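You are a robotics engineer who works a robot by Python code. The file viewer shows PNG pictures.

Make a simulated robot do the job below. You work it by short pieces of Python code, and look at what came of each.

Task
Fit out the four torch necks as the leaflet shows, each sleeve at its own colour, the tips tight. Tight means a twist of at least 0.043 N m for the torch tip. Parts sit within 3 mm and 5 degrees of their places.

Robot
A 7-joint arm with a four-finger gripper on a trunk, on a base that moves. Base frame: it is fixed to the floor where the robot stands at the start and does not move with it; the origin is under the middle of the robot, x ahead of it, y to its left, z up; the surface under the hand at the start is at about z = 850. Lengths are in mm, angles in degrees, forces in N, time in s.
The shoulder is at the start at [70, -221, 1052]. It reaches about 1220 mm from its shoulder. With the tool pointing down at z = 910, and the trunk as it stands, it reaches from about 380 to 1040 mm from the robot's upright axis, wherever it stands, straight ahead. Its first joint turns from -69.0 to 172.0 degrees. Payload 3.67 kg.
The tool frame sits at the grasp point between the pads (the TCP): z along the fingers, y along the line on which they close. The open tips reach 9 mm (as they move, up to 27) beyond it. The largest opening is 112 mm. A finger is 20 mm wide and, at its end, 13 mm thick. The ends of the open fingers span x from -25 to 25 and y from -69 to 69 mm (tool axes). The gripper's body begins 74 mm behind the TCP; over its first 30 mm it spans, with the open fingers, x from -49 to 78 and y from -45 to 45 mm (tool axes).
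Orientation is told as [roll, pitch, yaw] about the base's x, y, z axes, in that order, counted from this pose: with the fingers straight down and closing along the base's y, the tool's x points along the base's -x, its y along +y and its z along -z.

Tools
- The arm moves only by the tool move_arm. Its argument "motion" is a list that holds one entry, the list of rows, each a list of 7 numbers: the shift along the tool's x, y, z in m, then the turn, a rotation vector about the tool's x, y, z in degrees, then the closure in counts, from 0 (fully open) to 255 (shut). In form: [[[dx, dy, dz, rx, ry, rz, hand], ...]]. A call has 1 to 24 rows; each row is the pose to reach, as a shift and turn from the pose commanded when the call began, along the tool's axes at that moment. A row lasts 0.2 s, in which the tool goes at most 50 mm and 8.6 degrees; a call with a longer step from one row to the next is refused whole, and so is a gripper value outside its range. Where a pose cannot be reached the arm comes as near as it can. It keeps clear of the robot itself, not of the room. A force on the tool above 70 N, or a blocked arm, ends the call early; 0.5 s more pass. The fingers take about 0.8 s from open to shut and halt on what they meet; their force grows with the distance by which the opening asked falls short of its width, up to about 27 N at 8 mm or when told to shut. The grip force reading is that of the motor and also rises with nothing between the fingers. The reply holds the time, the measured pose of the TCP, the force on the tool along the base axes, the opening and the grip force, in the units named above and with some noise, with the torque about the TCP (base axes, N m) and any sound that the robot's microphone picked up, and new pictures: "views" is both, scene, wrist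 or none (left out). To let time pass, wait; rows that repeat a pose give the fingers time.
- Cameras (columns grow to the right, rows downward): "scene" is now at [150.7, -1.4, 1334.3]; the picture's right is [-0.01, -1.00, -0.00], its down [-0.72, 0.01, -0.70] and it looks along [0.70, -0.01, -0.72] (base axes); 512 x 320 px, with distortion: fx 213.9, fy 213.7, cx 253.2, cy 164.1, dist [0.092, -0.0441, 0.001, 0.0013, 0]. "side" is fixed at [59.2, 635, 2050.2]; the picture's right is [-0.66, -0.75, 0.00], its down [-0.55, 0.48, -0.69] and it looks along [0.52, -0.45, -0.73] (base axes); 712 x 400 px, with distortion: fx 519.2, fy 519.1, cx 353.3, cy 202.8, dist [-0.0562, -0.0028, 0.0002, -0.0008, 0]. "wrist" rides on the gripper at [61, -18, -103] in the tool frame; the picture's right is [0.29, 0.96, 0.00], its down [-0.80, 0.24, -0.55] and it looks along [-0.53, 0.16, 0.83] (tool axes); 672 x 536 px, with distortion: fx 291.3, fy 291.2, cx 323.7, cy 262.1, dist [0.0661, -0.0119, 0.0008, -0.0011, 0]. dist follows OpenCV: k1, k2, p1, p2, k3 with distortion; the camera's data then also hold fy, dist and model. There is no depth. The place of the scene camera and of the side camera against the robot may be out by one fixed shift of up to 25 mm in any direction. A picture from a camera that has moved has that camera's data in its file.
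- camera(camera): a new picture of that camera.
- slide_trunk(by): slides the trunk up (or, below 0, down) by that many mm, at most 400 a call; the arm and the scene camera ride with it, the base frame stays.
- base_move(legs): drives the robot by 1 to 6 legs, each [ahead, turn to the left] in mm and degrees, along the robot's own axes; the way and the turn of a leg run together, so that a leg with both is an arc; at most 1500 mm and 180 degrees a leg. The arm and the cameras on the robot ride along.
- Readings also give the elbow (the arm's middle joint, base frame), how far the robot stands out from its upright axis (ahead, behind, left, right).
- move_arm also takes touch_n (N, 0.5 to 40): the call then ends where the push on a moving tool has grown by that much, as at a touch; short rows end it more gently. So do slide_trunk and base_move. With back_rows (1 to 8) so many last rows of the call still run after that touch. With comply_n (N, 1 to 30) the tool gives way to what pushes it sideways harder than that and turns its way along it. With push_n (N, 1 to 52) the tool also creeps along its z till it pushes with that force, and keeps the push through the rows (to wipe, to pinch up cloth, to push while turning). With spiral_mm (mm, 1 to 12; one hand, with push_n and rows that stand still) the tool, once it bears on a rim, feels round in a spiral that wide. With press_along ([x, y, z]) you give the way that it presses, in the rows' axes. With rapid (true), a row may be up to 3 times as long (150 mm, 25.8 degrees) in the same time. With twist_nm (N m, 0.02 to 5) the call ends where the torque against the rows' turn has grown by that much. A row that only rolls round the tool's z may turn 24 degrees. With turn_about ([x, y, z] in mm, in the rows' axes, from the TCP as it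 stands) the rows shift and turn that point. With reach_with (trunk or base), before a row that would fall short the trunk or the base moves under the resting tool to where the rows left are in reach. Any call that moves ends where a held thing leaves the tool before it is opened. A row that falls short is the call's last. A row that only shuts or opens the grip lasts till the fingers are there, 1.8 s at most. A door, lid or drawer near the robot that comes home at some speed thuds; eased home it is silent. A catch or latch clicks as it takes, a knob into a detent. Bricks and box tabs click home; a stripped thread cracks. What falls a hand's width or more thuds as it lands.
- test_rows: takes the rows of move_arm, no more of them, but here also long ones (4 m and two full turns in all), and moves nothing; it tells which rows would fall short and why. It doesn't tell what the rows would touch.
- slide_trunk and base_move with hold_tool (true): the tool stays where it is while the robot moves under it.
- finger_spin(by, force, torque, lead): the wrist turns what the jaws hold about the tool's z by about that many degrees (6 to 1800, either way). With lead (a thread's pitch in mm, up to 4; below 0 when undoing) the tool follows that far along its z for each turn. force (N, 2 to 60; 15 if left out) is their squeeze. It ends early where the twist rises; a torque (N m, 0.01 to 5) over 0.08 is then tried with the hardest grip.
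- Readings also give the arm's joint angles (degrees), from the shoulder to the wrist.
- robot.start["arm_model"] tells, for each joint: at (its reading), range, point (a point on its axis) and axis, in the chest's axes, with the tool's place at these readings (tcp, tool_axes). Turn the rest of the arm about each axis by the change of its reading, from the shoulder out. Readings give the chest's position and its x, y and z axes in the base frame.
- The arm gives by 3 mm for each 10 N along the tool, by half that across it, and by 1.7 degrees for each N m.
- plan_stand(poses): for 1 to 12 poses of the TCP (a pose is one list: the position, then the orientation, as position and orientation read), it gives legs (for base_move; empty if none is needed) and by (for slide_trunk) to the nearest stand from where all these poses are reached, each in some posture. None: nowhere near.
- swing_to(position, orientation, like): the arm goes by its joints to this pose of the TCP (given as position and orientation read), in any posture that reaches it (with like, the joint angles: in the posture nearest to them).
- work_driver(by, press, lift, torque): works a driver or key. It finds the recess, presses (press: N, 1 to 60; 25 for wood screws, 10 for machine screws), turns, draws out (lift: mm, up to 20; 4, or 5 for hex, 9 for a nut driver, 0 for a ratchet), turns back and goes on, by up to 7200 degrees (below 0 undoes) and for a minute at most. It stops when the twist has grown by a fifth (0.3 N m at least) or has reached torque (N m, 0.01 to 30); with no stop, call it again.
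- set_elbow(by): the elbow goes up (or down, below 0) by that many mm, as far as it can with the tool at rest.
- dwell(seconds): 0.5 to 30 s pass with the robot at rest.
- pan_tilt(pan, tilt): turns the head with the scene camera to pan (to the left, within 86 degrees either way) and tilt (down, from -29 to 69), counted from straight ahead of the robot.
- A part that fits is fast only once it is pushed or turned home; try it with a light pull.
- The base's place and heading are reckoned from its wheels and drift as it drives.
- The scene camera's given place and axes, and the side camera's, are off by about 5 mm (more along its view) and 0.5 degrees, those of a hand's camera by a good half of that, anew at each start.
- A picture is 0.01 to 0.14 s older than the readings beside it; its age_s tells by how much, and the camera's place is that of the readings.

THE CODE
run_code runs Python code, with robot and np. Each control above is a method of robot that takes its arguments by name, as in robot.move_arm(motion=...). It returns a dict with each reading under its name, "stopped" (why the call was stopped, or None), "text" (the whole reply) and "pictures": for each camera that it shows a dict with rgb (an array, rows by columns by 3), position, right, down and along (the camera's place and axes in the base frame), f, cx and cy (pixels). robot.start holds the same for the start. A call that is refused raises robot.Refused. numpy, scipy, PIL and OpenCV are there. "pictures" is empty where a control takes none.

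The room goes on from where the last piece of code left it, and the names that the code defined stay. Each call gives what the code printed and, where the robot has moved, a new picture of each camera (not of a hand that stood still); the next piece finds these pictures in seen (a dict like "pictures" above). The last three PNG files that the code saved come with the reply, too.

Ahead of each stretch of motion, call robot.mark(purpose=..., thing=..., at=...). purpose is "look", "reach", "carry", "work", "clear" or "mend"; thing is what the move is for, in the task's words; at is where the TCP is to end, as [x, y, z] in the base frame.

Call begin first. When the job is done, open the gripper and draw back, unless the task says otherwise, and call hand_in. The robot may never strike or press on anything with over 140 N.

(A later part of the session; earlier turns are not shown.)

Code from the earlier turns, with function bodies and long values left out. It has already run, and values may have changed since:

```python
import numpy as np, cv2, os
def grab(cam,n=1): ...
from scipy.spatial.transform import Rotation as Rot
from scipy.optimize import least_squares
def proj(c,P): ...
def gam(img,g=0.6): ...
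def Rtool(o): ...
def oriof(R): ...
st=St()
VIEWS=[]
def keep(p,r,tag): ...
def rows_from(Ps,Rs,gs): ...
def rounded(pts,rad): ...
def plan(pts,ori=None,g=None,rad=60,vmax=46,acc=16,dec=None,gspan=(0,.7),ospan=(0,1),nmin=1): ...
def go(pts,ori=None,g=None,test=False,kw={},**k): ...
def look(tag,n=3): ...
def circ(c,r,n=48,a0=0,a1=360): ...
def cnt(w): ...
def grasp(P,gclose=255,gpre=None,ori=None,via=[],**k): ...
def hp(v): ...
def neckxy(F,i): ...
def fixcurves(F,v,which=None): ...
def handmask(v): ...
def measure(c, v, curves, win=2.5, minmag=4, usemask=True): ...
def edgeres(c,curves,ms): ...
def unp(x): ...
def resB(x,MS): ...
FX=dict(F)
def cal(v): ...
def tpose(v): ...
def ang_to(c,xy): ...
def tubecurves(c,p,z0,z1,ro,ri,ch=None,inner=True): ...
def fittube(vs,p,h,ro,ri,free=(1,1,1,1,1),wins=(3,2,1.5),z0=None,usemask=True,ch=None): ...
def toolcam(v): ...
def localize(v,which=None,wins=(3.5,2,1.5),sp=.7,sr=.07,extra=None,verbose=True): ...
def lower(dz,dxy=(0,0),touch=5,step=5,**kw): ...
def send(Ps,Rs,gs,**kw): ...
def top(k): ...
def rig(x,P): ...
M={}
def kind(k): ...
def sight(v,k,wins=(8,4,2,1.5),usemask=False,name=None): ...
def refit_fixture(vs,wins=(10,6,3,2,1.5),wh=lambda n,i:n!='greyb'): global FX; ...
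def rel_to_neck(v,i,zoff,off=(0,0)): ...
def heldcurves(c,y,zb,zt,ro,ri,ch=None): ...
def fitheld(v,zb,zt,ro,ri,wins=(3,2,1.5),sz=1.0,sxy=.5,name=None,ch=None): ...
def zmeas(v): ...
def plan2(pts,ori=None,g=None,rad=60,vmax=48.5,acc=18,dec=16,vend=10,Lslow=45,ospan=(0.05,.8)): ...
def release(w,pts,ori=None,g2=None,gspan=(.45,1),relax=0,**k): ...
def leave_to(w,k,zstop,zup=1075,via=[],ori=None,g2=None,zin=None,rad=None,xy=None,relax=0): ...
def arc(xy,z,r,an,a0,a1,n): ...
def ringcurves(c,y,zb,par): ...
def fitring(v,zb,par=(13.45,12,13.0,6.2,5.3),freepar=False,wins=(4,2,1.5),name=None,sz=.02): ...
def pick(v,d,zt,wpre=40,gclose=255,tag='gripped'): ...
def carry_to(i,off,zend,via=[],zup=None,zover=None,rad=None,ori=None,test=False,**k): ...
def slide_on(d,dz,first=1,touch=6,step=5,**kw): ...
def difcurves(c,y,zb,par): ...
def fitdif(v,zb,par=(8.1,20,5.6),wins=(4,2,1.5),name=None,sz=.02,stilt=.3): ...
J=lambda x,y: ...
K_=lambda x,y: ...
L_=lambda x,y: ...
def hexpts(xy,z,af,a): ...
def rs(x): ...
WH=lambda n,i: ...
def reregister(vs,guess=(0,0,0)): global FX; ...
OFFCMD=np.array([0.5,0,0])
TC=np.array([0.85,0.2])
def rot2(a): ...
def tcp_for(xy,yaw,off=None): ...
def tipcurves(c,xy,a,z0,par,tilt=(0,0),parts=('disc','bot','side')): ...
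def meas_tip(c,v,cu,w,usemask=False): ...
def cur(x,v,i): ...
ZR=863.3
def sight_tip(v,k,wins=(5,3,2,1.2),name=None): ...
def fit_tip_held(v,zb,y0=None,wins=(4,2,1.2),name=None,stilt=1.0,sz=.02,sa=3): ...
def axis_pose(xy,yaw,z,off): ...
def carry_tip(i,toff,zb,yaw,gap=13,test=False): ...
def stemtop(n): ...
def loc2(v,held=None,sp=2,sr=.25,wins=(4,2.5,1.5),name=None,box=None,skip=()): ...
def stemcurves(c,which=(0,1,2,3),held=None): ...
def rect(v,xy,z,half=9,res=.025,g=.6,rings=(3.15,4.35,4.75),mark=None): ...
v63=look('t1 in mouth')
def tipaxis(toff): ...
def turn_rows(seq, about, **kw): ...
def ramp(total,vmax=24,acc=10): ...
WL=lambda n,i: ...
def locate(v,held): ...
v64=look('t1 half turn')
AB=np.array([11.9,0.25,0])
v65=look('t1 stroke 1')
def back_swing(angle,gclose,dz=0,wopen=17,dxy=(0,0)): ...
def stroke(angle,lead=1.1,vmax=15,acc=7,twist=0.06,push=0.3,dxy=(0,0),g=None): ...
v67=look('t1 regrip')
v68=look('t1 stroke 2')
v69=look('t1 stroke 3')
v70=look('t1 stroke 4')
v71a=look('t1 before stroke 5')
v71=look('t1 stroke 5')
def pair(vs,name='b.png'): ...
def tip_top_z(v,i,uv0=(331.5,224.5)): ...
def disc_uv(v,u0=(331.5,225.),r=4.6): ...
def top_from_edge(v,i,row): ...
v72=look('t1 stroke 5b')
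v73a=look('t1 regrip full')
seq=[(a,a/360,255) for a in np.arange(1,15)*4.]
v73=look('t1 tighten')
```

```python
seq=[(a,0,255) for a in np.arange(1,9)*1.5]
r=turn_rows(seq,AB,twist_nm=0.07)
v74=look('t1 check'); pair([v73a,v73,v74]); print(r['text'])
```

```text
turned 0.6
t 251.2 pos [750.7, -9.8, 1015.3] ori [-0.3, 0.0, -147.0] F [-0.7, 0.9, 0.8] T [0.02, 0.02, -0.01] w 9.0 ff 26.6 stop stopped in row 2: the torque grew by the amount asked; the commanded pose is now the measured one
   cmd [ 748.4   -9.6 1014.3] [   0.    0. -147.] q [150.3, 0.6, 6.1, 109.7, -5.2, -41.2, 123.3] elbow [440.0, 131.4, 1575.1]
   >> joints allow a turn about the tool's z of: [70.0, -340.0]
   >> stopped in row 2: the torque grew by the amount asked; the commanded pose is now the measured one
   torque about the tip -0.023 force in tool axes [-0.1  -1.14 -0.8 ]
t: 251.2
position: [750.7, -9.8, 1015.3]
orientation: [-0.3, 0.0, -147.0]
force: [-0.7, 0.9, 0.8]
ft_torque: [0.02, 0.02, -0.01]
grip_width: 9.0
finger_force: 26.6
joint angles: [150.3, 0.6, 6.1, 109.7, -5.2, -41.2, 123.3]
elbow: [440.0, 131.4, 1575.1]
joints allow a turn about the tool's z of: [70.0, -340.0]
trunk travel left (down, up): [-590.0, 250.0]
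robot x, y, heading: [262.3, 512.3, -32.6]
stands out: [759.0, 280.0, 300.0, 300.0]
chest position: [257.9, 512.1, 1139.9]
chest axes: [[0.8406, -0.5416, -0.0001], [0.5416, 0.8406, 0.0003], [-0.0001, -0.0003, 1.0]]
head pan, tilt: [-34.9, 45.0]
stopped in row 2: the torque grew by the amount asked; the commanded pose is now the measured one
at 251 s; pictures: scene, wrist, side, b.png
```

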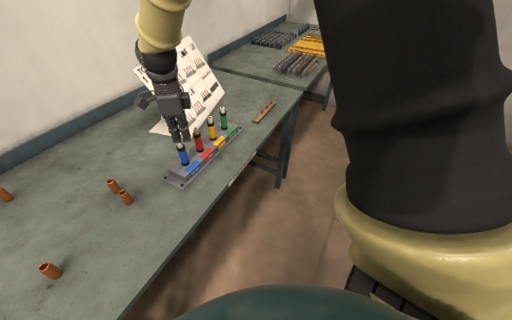

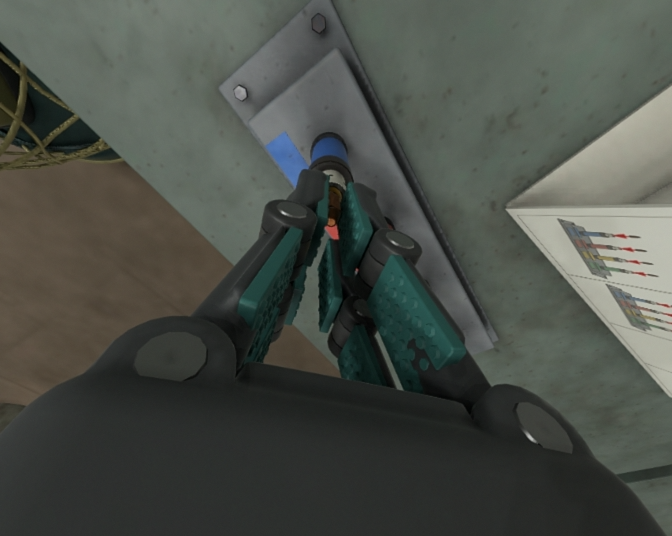

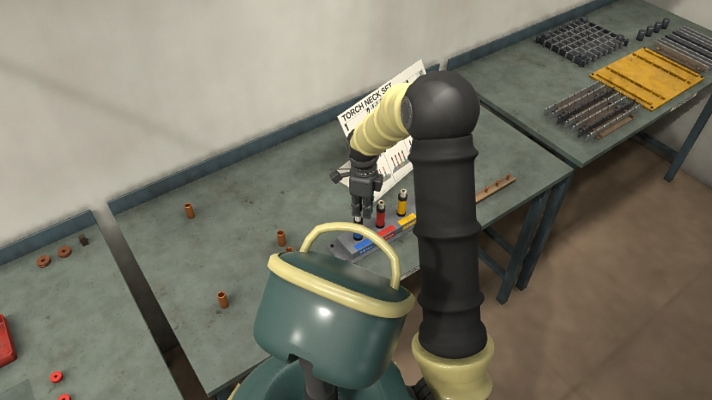

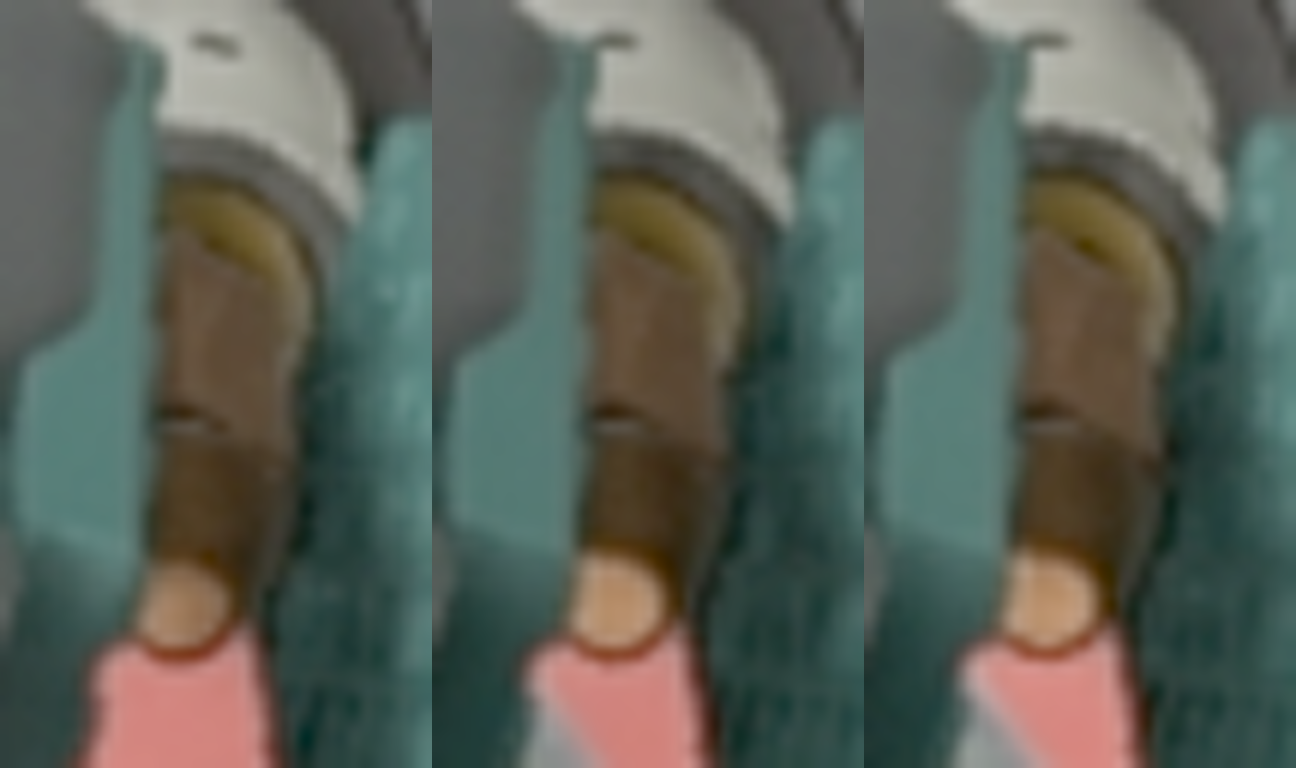

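```python
def resync():
    r=st.last; st.P=np.array(r['position'],float); st.R=Rtool(r['orientation'])
def leave_turn(w,xy,zstop,yaw,zup=1062,zin=1030,g2=None):
    g=cnt(w); g0=st.g; st.g=g
    Ps,Rs,gs=plan2([(st.P[0],st.P[1],zup),(xy[0],xy[1],zin),(xy[0],xy[1],zstop)],[0,0,yaw],rad=[18,70],acc=16,dec=10,vend=12,Lslow=5,ospan=(.12,.97))
    st.g=g0
    gs=[g if i<len(gs)//2 or g2 is None else g2 for i in range(len(gs))]
    Ps=[st.P.copy()]+Ps; Rs=[st.R]+Rs; gs=[g]+gs
    return Ps,Rs,gs
resync(); st.R=Rtool([-0.25,-0.05,st.last['orientation'][2]])
t=tcp_for(M['t2'],-6.3)
Ps,Rs,gs=leave_turn(24,t,940,-6.3); print(len(Ps)); print(np.c_[np.array(Ps),[oriof(R)[2] for R in Rs]])
print(robot.test_rows(motion=[rows_from(Ps[:24],Rs[:24],gs[:24])])['text'])
```

```text
25
[[ 750.7    -9.8  1015.3  -147.  ]
 [ 750.7    -9.8  1021.96 -147.  ]
 [ 750.7    -9.8  1034.59 -147.  ]
 [ 750.35  -11.35 1053.   -146.5 ]
 [ 745.62  -32.33 1060.36 -141.87]
 [ 739.19  -60.83 1058.28 -136.53]
 [ 732.68  -89.67 1056.18 -130.54]
 [ 726.17 -118.52 1054.07 -123.99]
 [ 719.67 -147.37 1051.97 -116.96]
 [ 713.16 -176.22 1049.86 -109.52]
 [ 706.65 -205.06 1047.76 -101.75]
 [ 700.14 -233.91 1045.66  -93.75]
 [ 693.63 -262.76 1043.55  -85.57]
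 [ 687.13 -291.61 1041.45  -77.31]
 [ 680.62 -320.45 1039.35  -69.05]
 [ 674.11 -349.3  1037.24  -60.85]
 [ 667.6  -378.15 1035.14  -52.81]
 [ 661.24 -406.37 1029.88  -45.  ]
 [ 656.18 -428.76 1016.58  -37.51]
 [ 653.27 -441.67  997.97  -30.4 ]
 [ 652.05 -447.08  979.59  -23.77]
 [ 651.73 -448.52  964.15  -17.69]
 [ 651.7  -448.63  952.36  -12.23]
 [ 651.7  -448.63  944.31   -7.49]
 [ 651.7  -448.63  940.     -6.3 ]]
every row is in reach
at 251 s; pictures: scene, wrist, side
```

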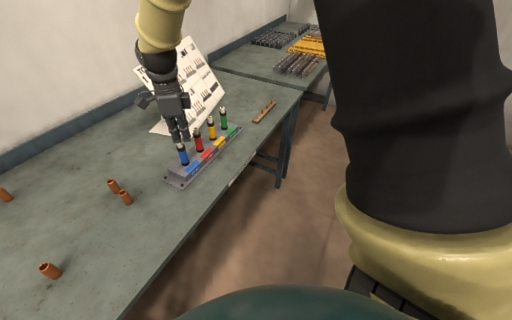

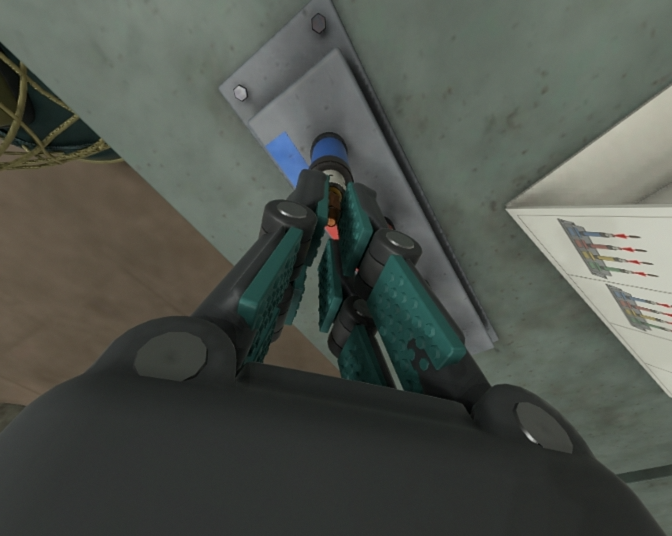

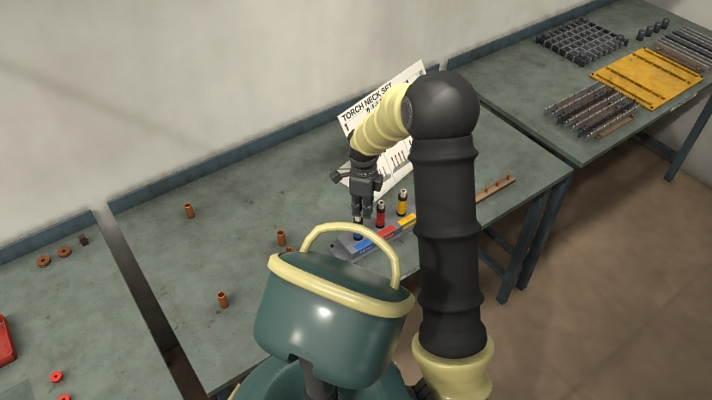

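```python
def plan3(pts,yaw1,yaw0=None,rad=60,vmax=48.5,acc=18,dec=10,vend=10,Lslow=5,ospan=(0.15,.85),amax=13,g=None):
    # like plan2, with an unwrapped yaw
    path=rounded([st.P]+list(pts),rad); s=np.r_[0,np.cumsum(np.linalg.norm(np.diff(path,axis=0),axis=1))]; L=s[-1]
    ss=np.linspace(0,L,3000); v=np.minimum(np.minimum(vmax,np.sqrt(2*acc*ss+36)),np.sqrt(vend**2+2*dec*np.maximum(0,L-ss-Lslow)))
    v=np.minimum(v,np.sqrt(2*dec*(L-ss)+16)); T=np.r_[0,np.cumsum(np.diff(ss)/(0.5*(v[1:]+v[:-1])))]; n=int(np.ceil(T[-1]))
    o0=oriof(st.R); yaw0=o0[2] if yaw0 is None else yaw0; dy=yaw1-yaw0
    while True:
        tt=np.arange(1,n+1)/n; uo=np.clip((tt-ospan[0])/(ospan[1]-ospan[0]),0,1); uo=0.6*uo+0.4*uo*uo*(3-2*uo)
        if (np.diff(np.r_[0,uo])*abs(dy)).max()<amax: break
        n+=1
    u=np.interp(tt*T[-1],T,ss); Ps=np.stack([np.interp(u,s,path[:,k]) for k in range(3)],1)
    tilt0=st.R@Rtool([0,0,o0[2]]).T; tv=Rot.from_matrix(tilt0).as_rotvec()
    Rs=[Rot.from_rotvec(tv*(1-a)).as_matrix()@Rtool([0,0,yaw0+dy*a]) for a in uo]
    return list(Ps),Rs,[st.g if g is None else g]*n
def rows_from(Ps,Rs,gs):
    out=[]; prev=np.zeros(3)
    for P,R,g in zip(Ps,Rs,gs):
        d=st.R.T@(np.array(P)-st.P)/1000; rv=Rot.from_matrix(st.R.T@R).as_rotvec(degrees=True); a=np.linalg.norm(rv)
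        if a>90:
            alt=rv*(a-360)/a
            if np.linalg.norm(alt-prev)<np.linalg.norm(rv-prev): rv=alt
        prev=rv; out.append([float(x) for x in d]+[float(x) for x in rv]+[float(g)])
    return out
def leave_turn(w,xy,zstop,yaw,yaw0=None,zup=1062,zin=1030,test=False):
    g=cnt(w)
    Ps,Rs,gs=plan3([(st.P[0],st.P[1],zup),(xy[0],xy[1],zin),(xy[0],xy[1],zstop)],yaw,yaw0,rad=[18,70],acc=12,ospan=(.17,.9),g=g)
    Ps=[st.P.copy()]+Ps; Rs=[st.R]+Rs; gs=[g]+gs
    if test: print(np.c_[np.array(Ps),[oriof(R)[2] for R in Rs]]); return
    assert len(Ps)<=24,len(Ps)
    return send(Ps,Rs,gs,rapid=True)
leave_turn(24,t,940,-6.3,test=True)
robot.mark(purpose='reach',thing='torch tip',at=[t[0],t[1],892])
r=leave_turn(24,t,940,-6.3); print(r['chest axes'])
v75=look('above t2'); d=sight_tip(v75,'t2',wins=(7,4,2,1.2),name='a.png')
```

```text
[[ 750.7    -9.8  1015.3  -147.  ]
 [ 750.7    -9.8  1024.58 -147.  ]
 [ 750.7    -9.8  1042.32 -147.  ]
 [ 747.65  -23.31 1060.74 -147.  ]
 [ 740.04  -57.06 1058.55 -140.14]
 [ 731.14  -96.52 1055.68 -131.22]
 [ 722.19 -136.16 1052.79 -120.92]
 [ 713.25 -175.81 1049.89 -109.54]
 [ 704.3  -215.46 1047.    -97.38]
 [ 695.36 -255.1  1044.11  -84.73]
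 [ 686.42 -294.75 1041.22  -71.9 ]
 [ 677.47 -334.4  1038.33  -59.17]
 [ 668.53 -374.04 1035.44  -46.86]
 [ 659.91 -412.26 1027.52  -35.25]
 [ 654.18 -437.64 1005.73  -24.64]
 [ 652.08 -446.95  980.24  -15.33]
 [ 651.7  -448.63  960.     -7.62]
 [ 651.7  -448.63  946.73   -6.3 ]
 [ 651.7  -448.63  940.     -6.3 ]]
t 256.4 pos [649.9, -447.8, 939.5] ori [0.2, 0.1, -6.7] F [1.3, 1.2, 0.7] T [0.0, 0.01, -0.02] w 23.3 ff 0.0 stop None
   cmd [ 651.7  -448.63  940.  ] [ 0.   0.  -6.3] q [125.4, 43.9, 22.4, 69.1, -48.4, -65.9, -25.5] elbow [285.9, -188.1, 1336.4]
   >> joints allow a turn about the tool's z of: [250.0, -150.0]
[[0.8406, -0.5416, -0.0003], [0.5416, 0.8406, 0.0007], [-0.0001, -0.0008, 1.0]]
t2 [ 641.42 -447.86   26.72] moved [ 0.78 -0.66] med 0.20907708596688684 needs [2.08 0.04]
at 256 s; pictures: scene, wrist, side, a.png
```

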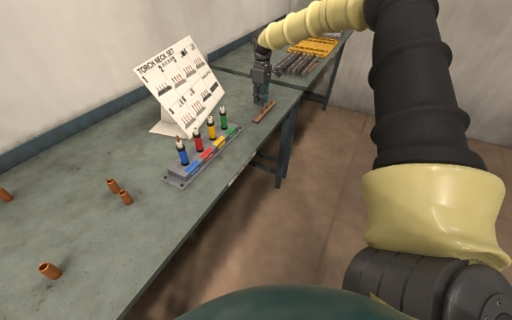

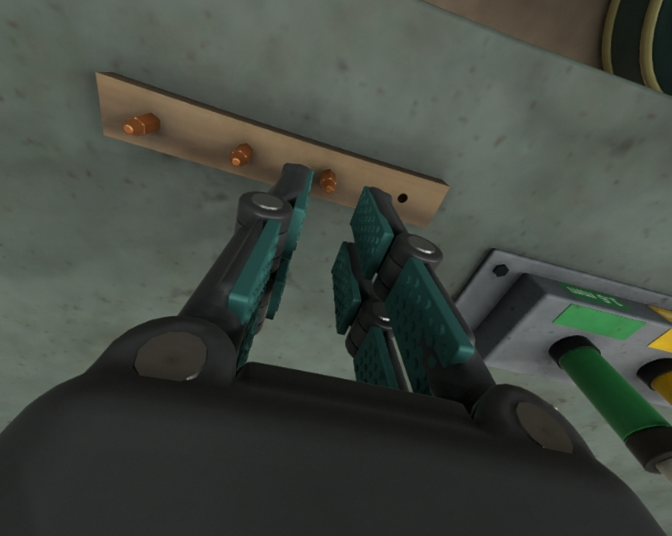

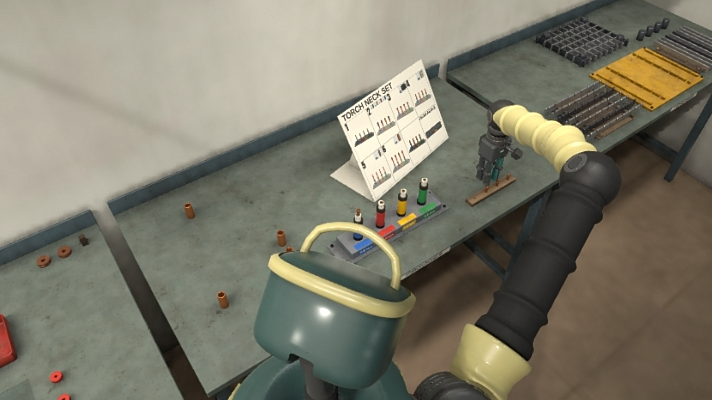

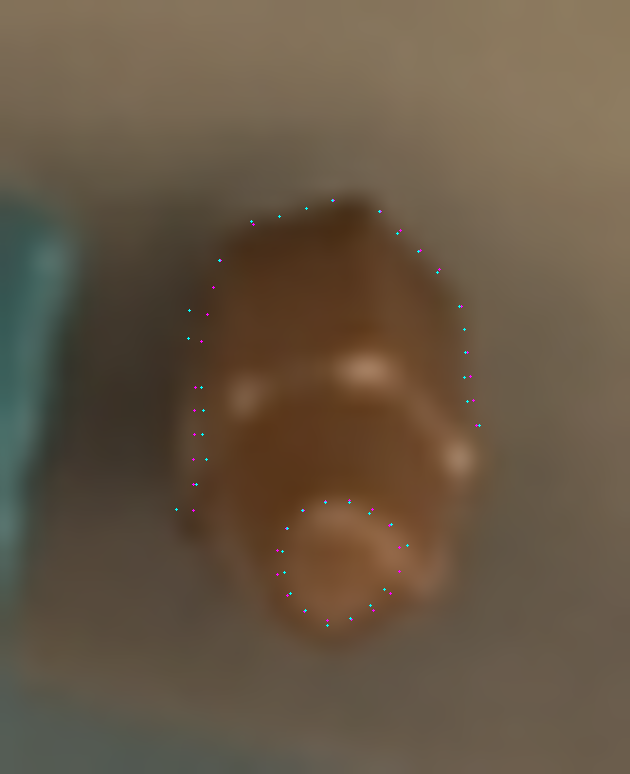

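```python
import inspect
print(st.P, st.g, d, zmeas(v75))
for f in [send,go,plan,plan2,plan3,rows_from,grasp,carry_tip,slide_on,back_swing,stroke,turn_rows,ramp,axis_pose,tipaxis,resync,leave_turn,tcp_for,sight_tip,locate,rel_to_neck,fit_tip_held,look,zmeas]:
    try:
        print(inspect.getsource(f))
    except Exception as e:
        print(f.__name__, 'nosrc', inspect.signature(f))
```

```text
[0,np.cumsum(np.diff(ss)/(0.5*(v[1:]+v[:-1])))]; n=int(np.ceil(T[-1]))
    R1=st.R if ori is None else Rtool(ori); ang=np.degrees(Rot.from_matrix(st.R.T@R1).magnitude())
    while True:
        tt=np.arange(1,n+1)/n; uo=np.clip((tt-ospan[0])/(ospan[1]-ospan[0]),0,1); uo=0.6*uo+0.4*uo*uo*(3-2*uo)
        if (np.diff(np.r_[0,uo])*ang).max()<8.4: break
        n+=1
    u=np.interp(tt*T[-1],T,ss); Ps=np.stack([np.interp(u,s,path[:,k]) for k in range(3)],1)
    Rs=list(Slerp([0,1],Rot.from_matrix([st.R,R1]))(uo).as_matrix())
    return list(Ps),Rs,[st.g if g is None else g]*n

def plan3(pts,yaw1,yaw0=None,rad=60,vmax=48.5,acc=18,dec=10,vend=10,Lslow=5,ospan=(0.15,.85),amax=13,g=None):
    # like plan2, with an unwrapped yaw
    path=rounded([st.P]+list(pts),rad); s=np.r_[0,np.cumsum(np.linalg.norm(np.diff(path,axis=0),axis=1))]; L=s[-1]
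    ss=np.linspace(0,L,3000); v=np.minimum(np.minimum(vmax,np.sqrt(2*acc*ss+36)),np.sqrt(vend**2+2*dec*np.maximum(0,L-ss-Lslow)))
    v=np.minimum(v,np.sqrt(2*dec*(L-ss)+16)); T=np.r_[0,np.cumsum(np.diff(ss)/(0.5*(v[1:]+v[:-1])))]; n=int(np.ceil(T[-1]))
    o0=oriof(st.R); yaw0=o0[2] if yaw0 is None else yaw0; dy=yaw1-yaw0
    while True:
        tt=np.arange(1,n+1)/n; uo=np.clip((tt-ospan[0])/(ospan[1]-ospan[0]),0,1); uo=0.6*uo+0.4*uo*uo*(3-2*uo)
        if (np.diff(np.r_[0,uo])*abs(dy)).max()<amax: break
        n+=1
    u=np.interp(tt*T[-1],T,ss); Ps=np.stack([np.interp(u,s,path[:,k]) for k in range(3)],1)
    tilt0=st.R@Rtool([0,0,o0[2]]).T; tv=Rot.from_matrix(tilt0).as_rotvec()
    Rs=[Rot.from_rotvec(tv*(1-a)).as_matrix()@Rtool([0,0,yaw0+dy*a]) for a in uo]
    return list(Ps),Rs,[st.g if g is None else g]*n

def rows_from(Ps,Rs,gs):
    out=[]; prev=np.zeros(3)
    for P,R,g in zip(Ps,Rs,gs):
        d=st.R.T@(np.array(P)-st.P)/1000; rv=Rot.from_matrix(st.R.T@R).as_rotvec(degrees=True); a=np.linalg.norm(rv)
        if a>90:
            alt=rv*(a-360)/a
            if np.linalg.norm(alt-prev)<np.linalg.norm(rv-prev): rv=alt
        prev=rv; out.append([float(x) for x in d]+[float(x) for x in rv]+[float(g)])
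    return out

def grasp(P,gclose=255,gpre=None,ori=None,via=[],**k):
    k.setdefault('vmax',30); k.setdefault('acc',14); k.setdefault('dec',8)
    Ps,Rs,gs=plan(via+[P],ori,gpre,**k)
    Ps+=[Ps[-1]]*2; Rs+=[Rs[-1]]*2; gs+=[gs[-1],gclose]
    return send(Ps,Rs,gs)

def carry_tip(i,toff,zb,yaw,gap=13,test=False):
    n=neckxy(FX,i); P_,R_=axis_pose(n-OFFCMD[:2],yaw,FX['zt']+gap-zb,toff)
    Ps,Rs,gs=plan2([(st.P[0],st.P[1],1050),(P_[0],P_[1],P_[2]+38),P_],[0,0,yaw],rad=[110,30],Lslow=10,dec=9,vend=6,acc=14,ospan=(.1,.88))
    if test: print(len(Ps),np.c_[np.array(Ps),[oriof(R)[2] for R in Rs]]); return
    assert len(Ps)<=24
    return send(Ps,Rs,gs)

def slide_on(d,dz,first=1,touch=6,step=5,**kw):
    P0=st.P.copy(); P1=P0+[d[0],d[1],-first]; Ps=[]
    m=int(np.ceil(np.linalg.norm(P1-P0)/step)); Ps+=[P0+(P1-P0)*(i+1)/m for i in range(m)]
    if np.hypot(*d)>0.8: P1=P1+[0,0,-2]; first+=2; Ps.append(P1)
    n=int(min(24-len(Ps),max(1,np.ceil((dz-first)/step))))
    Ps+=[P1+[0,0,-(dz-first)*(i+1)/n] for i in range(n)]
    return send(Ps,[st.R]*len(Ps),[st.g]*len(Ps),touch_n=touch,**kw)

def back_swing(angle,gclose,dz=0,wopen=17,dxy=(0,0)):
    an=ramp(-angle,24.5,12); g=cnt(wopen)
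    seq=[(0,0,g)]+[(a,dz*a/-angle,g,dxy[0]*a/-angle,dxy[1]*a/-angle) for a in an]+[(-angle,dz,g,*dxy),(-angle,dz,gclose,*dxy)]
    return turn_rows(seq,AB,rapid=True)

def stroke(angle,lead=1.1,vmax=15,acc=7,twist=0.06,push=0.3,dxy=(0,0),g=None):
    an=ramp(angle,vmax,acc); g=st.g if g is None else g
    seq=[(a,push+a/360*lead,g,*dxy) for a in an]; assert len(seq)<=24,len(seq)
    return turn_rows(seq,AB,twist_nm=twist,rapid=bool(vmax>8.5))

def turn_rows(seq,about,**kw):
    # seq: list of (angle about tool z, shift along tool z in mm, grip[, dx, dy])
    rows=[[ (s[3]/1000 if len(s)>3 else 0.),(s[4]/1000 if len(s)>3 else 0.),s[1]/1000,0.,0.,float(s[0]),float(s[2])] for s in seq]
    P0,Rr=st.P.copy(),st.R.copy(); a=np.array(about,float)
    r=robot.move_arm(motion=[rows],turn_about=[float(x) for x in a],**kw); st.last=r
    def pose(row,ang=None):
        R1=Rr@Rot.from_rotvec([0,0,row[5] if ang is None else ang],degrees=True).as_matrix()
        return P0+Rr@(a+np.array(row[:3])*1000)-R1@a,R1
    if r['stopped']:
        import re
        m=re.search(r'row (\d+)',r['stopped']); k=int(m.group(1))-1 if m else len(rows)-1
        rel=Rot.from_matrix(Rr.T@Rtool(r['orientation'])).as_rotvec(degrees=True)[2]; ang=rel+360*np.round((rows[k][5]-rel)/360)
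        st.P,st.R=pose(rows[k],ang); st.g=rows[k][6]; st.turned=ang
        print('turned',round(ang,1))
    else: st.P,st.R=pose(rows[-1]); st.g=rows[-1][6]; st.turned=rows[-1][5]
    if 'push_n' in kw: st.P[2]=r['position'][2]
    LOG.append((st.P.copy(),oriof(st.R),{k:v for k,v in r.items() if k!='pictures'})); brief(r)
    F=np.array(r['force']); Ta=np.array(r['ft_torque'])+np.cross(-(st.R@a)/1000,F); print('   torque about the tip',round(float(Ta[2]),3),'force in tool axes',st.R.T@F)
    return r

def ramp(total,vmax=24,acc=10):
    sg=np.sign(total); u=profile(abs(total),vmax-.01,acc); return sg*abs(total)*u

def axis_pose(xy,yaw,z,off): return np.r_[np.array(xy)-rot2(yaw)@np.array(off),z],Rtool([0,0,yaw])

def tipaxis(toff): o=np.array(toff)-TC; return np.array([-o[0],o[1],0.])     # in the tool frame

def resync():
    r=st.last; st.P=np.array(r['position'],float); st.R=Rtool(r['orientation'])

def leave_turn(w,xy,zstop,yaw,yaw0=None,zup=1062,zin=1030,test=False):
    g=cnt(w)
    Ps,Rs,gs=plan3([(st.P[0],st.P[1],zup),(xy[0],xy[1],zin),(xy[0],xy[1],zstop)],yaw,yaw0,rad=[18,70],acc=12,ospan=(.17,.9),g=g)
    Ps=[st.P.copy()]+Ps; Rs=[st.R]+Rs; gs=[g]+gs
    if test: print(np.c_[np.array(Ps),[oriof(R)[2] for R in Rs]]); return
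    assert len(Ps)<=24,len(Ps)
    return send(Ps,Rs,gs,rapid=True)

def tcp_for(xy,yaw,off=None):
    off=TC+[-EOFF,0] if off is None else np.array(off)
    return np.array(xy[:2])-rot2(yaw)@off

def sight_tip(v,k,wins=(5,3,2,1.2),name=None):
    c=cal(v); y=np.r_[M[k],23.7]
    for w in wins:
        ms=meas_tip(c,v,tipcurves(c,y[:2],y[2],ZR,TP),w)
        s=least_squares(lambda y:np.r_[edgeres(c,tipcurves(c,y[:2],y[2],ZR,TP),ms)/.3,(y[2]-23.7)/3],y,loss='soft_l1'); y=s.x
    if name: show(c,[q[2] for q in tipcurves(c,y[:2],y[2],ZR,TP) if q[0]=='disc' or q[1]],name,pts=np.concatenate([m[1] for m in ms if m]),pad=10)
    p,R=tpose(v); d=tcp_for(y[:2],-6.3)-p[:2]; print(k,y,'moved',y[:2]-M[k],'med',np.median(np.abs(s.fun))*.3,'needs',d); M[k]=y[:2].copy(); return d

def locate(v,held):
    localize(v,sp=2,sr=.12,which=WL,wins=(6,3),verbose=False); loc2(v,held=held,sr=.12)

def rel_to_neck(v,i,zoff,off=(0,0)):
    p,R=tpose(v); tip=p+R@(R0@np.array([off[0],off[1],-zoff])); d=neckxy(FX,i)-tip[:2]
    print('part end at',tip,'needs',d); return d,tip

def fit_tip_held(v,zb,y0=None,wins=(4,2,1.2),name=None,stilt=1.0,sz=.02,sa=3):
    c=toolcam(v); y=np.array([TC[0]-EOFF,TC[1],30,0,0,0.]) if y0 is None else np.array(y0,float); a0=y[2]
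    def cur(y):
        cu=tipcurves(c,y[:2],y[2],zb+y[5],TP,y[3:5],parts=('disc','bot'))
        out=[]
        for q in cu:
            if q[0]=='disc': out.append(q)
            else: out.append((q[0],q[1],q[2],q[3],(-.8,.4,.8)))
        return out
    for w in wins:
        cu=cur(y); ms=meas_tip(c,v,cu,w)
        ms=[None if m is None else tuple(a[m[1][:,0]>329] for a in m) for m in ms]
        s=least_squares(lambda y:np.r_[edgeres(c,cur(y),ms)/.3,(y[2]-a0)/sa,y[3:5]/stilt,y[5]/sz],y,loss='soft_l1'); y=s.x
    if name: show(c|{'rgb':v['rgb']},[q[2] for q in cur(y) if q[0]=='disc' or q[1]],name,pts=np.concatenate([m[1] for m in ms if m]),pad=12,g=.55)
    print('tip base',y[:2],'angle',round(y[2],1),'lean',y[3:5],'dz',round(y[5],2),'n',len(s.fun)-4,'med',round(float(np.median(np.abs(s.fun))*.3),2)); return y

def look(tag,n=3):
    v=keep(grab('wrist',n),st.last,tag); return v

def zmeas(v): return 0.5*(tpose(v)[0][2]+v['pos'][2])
at 256 s; pictures: none, as the robot has not moved
```

```python
print(st.P, st.g, d, zmeas(v75), OFFCMD, AB, TC)
```

```text
[ 651.7  -448.63  940.  ] 201.19883040935673 [2.08 0.04] 939.4236011269059 [0.5 0.  0. ] [11.9   0.25  0.  ] [0.85 0.2 ]
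at 256 s; pictures: none, as the robot has not moved
```

```python
P=[st.P[0]+d[0],st.P[1]+d[1],st.P[2]+(892-zmeas(v75))]
robot.mark(purpose='reach',thing='torch tip',at=[float(x) for x in P])
r=grasp(P,255,cnt(18),ori=[0,0,-6.3])
v76=look('t2 gripped'); zg=zmeas(v76); print('zg',zg)
y=fit_tip_held(v76,ZR-zg,name='a.png'); toff=y[:2]; zb=ZR-zg; print(toff,zb, r["joints allow a turn about the tool's z of"])
```

```text
t 258.3 pos [651.5, -447.0, 891.4] ori [0.2, 0.2, -6.7] F [0.0, -1.7, 0.6] T [-0.03, 0.03, 0.01] w 9.4 ff 26.5 stop None
   cmd [ 653.78 -448.59  892.58] [ 0.   0.  -6.3] q [121.6, 44.1, 23.3, 69.0, -49.1, -62.8, -25.2] elbow [295.6, -196.0, 1314.8]
   >> mean force: [-0.34, -0.97, 0.25]
   >> joints allow a turn about the tool's z of: [250.0, -150.0]
zg 891.7541036968257
tip base [-10.25   0.44] angle 31.6 lean [-0.76  1.09] dz -0.0 n 17 med 0.23
[-10.25   0.44] -28.45410369682577 [250.0, -150.0]
at 258 s; pictures: scene, wrist, side, a.png
```

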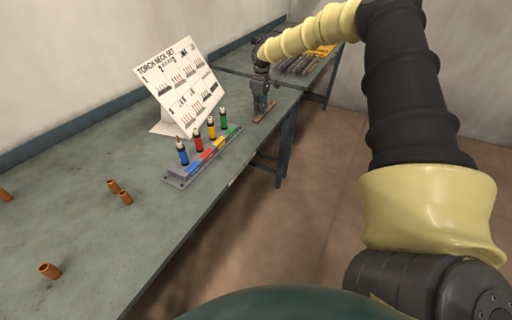

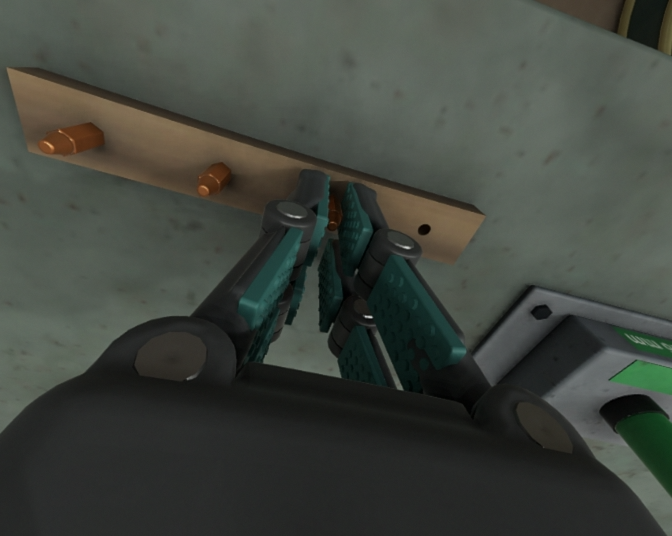

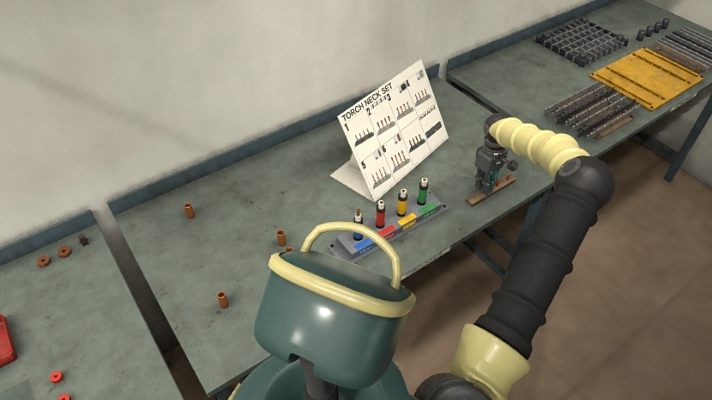

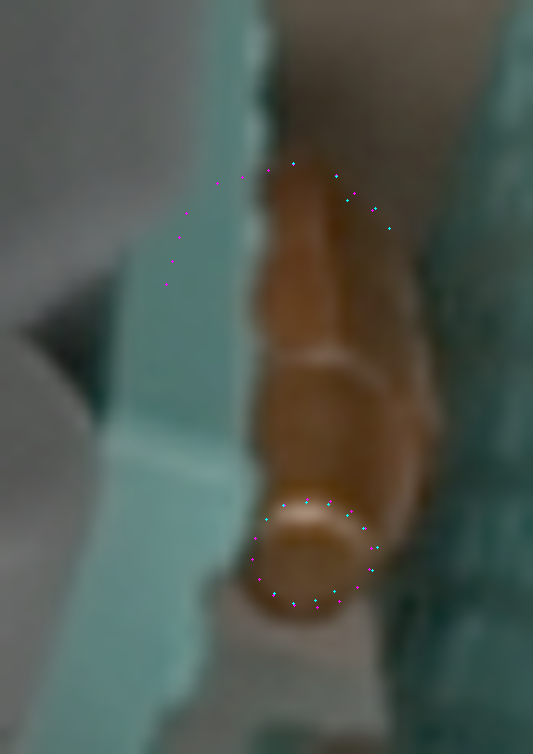

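```python
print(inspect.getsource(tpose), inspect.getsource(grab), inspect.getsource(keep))
for v in (v75,v76):
    p,R=tpose(v); print(p,oriof(R),v['pos'])
def carry_tip2(i,toff,zb,yaw,gap=13,test=False):
    n=neckxy(FX,i); P_,R_=axis_pose(n-OFFCMD[:2],yaw,FX['zt']+gap-zb,toff)
    Ps,Rs,gs=plan3([(st.P[0],st.P[1],1052),(P_[0],P_[1],P_[2]+36),P_],yaw,rad=[110,30],Lslow=10,dec=9,vend=6,acc=14,ospan=(.12,.86),amax=14)
    if test: print(len(Ps),np.c_[np.array(Ps),[oriof(R)[2] for R in Rs]]); print(robot.test_rows(motion=[rows_from(Ps,Rs,gs)])['text']); return
    assert len(Ps)<=24
    return send(Ps,Rs,gs,rapid=True)
carry_tip2(1,toff,zb,140,test=True)
```

```text
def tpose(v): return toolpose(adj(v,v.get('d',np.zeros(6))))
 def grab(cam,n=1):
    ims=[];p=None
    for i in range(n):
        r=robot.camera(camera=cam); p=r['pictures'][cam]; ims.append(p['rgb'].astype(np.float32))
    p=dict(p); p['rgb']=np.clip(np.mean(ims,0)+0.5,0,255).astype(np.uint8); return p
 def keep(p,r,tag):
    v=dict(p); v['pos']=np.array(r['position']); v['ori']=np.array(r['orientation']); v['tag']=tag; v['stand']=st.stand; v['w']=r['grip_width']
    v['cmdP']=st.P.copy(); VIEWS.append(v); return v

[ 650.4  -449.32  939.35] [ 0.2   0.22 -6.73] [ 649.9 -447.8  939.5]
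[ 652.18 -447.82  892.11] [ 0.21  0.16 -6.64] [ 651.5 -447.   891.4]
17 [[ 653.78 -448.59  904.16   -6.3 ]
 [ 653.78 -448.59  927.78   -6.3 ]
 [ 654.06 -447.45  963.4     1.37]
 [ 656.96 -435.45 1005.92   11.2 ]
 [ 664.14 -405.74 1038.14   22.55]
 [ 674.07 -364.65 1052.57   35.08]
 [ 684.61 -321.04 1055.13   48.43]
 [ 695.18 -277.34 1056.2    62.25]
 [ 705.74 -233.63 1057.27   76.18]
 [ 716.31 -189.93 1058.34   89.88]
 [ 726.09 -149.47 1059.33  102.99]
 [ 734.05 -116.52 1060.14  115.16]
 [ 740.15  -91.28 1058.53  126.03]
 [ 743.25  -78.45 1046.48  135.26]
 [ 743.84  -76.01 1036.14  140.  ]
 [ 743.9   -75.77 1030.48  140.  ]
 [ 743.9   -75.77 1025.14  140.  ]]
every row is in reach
at 258 s; pictures: scene, wrist, side
```

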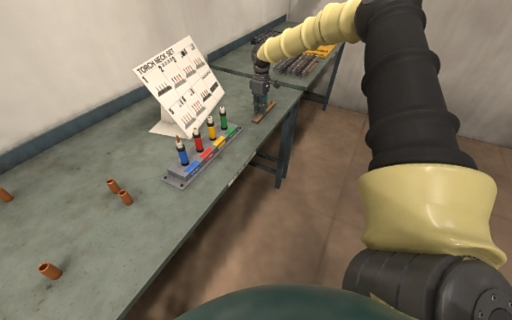

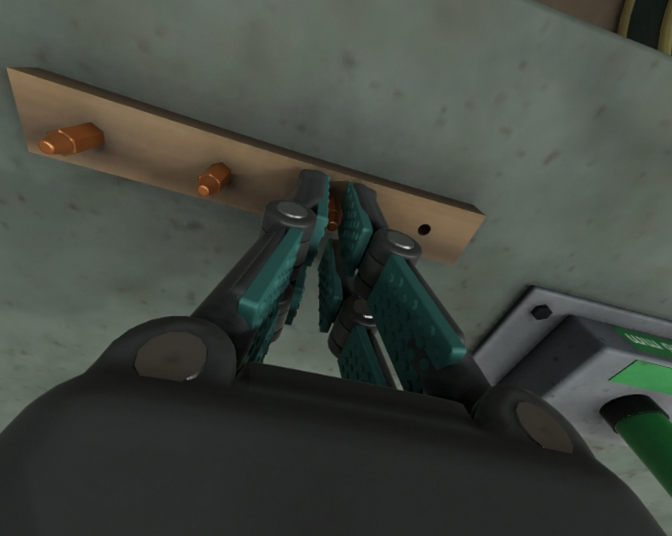

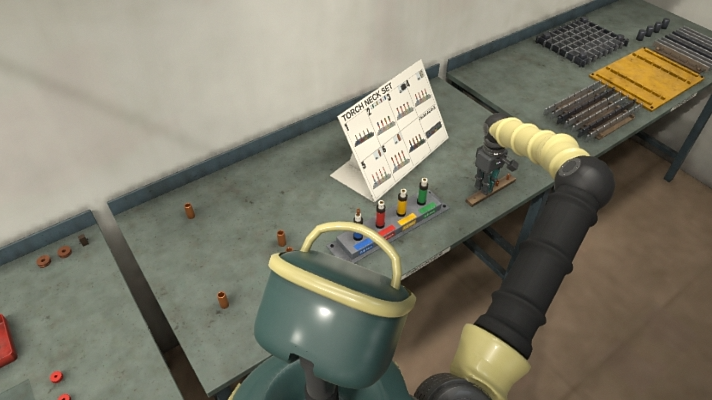

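```python
st.P=np.array([651.9,-447.6,892.0]); st.R=Rtool([0.1,0.1,-6.65]); OFFCMD=np.zeros(3)
P_,_=axis_pose(neckxy(FX,1),140,FX['zt']+13-zb,toff)
robot.mark(purpose='carry',thing='torch tip',at=[float(x) for x in P_])
r=carry_tip2(1,toff,zb,140)
v77=look('t2 over red')
y=fit_tip_held(v77,zb,name='a.png')
locate(v77,1)
d,tip=rel_to_neck(v77,1,-zb+7,toff)
```

```text
t 262.0 pos [743.9, -74.9, 1024.3] ori [0.1, 0.0, 140.4] F [-0.9, -0.9, 0.5] T [-0.01, -0.03, 0.01] w 9.4 ff 26.6 stop None
   cmd [ 744.4   -75.77 1025.14] [  0.   0. 140.] q [130.6, 41.8, 46.9, 105.4, -64.1, -71.2, -125.2] elbow [294.9, -162.5, 1386.9]
   >> joints allow a turn about the tool's z of: [350.0, -50.0]
tip base [-10.7    1.44] angle 29.5 lean [-0.97 -0.4 ] dz -0.0 n 7 med 0.15
loc n 172 med 0.1 d [ 0.65 -1.97 -1.45  0.04  0.07  0.12] tool [ 745.33  -75.93 1024.93] [  0.12  -0.06 140.4 ] tool-cmd [ 0.93 -0.16 -0.2 ]
    [('si', 0, 8, -1.19), ('si', 2, 23, -0.74)]
part end at [752.88 -82.84 989.47] needs [-0.91  0.14]
at 262 s; pictures: scene, wrist, side, a.png
```

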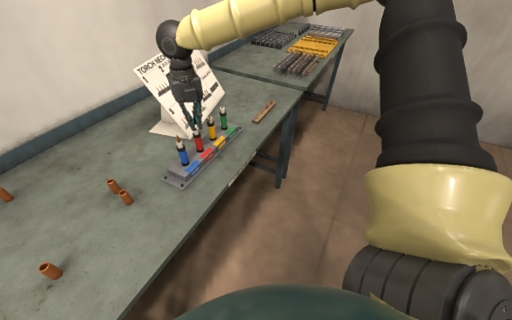

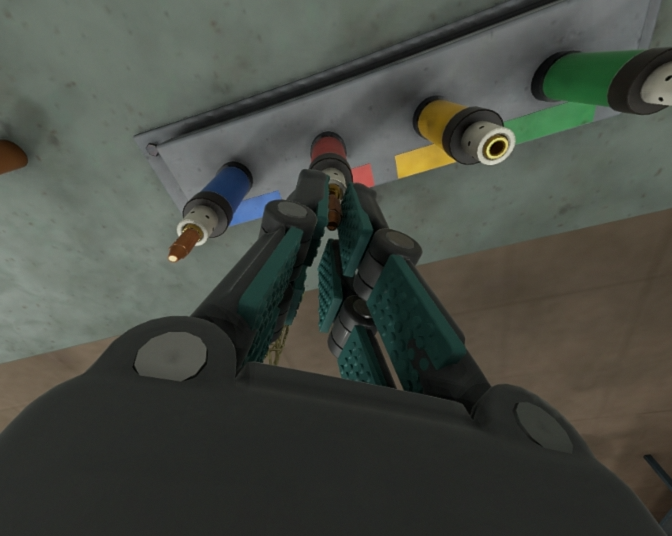

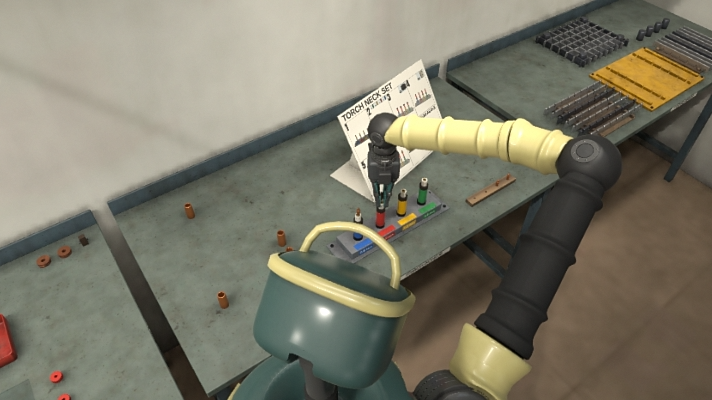

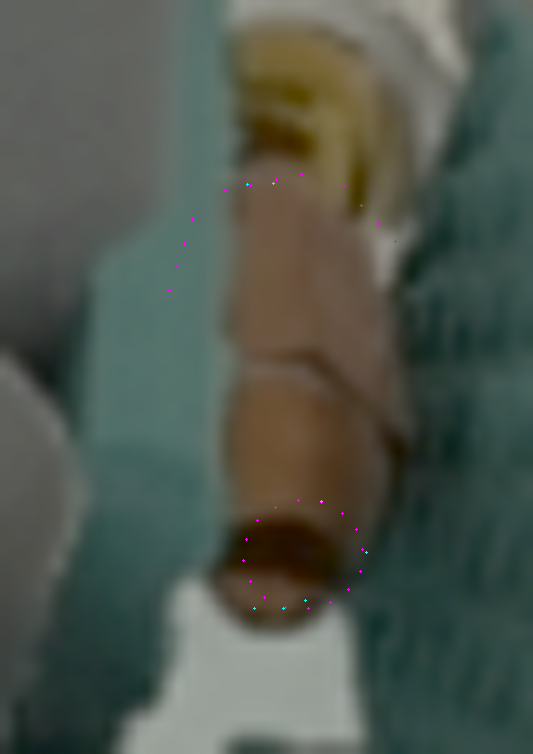

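```python
for k,v in enumerate(VIEWS[-12:]): print(len(VIEWS)-12+k,v['tag'],v['pos'],v['ori'],v['w'])
from PIL import Image
def cz(v,box=(318,168,358,240),s=10,g=.6):
    im=gam(v['rgb'],g)[box[1]:box[3],box[0]:box[2]]; return cv2.resize(im,None,fx=s,fy=s,interpolation=cv2.INTER_CUBIC)
cand=[v for v in VIEWS[-12:] if 9<v['w']<10]
ims=[cz(v) for v in (cand[0],cand[1],v76,v77)]
for im in ims:
    for yy in range(0,im.shape[0],100): im[yy,::6]=(255,255,0)
    for xx in range(0,im.shape[1],100): im[::6,xx]=(255,255,0)
Image.fromarray(np.hstack(ims)).save('a.png')
Image.fromarray(np.hstack([rect(cand[1],neckxy(FX,0),FX['zt']),rect(v77,neckxy(FX,1),FX['zt'])])).save('b.png')
```

```text
68 t1 stroke 2 [ 749.2    0.8 1013.9] [ -0.1  -0.1 159.8] 9.5
69 t1 stroke 3 [ 749.6    1.9 1013.1] [ -0.1  -0.5 160.3] 9.5
70 t1 stroke 4 [ 749.4    0.5 1013.6] [  0.1  -0.4 160.1] 9.5
71 t1 before stroke 5 [ 768.5    4.2 1015. ] [ 0.1  0.  40. ] 9.5
72 t1 stroke 5 [ 749.7   -8.  1014. ] [  -0.2    0.3 -152.2] 9.5
73 t1 stroke 5b [ 748.6    0.4 1015.4] [ -0.1  -0.2 161.8] 9.5
74 t1 regrip full [ 751.8  -10.7 1015.4] [  -0.5   -0.2 -138. ] 9.1
75 t1 tighten [ 750.9   -9.8 1015.4] [  -0.2   -0.1 -146.4] 10.0
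76 t1 check [ 750.7   -9.8 1015.3] [  -0.3    0.  -147. ] 9.0
77 above t2 [ 649.9 -447.8  939.5] [ 0.2  0.1 -6.7] 23.3
78 t2 gripped [ 651.5 -447.   891.4] [ 0.2  0.2 -6.7] 9.4
79 t2 over red [ 743.9  -74.9 1024.3] [  0.1   0.  140.4] 9.4
at 262 s; pictures: a.png, b.png
```

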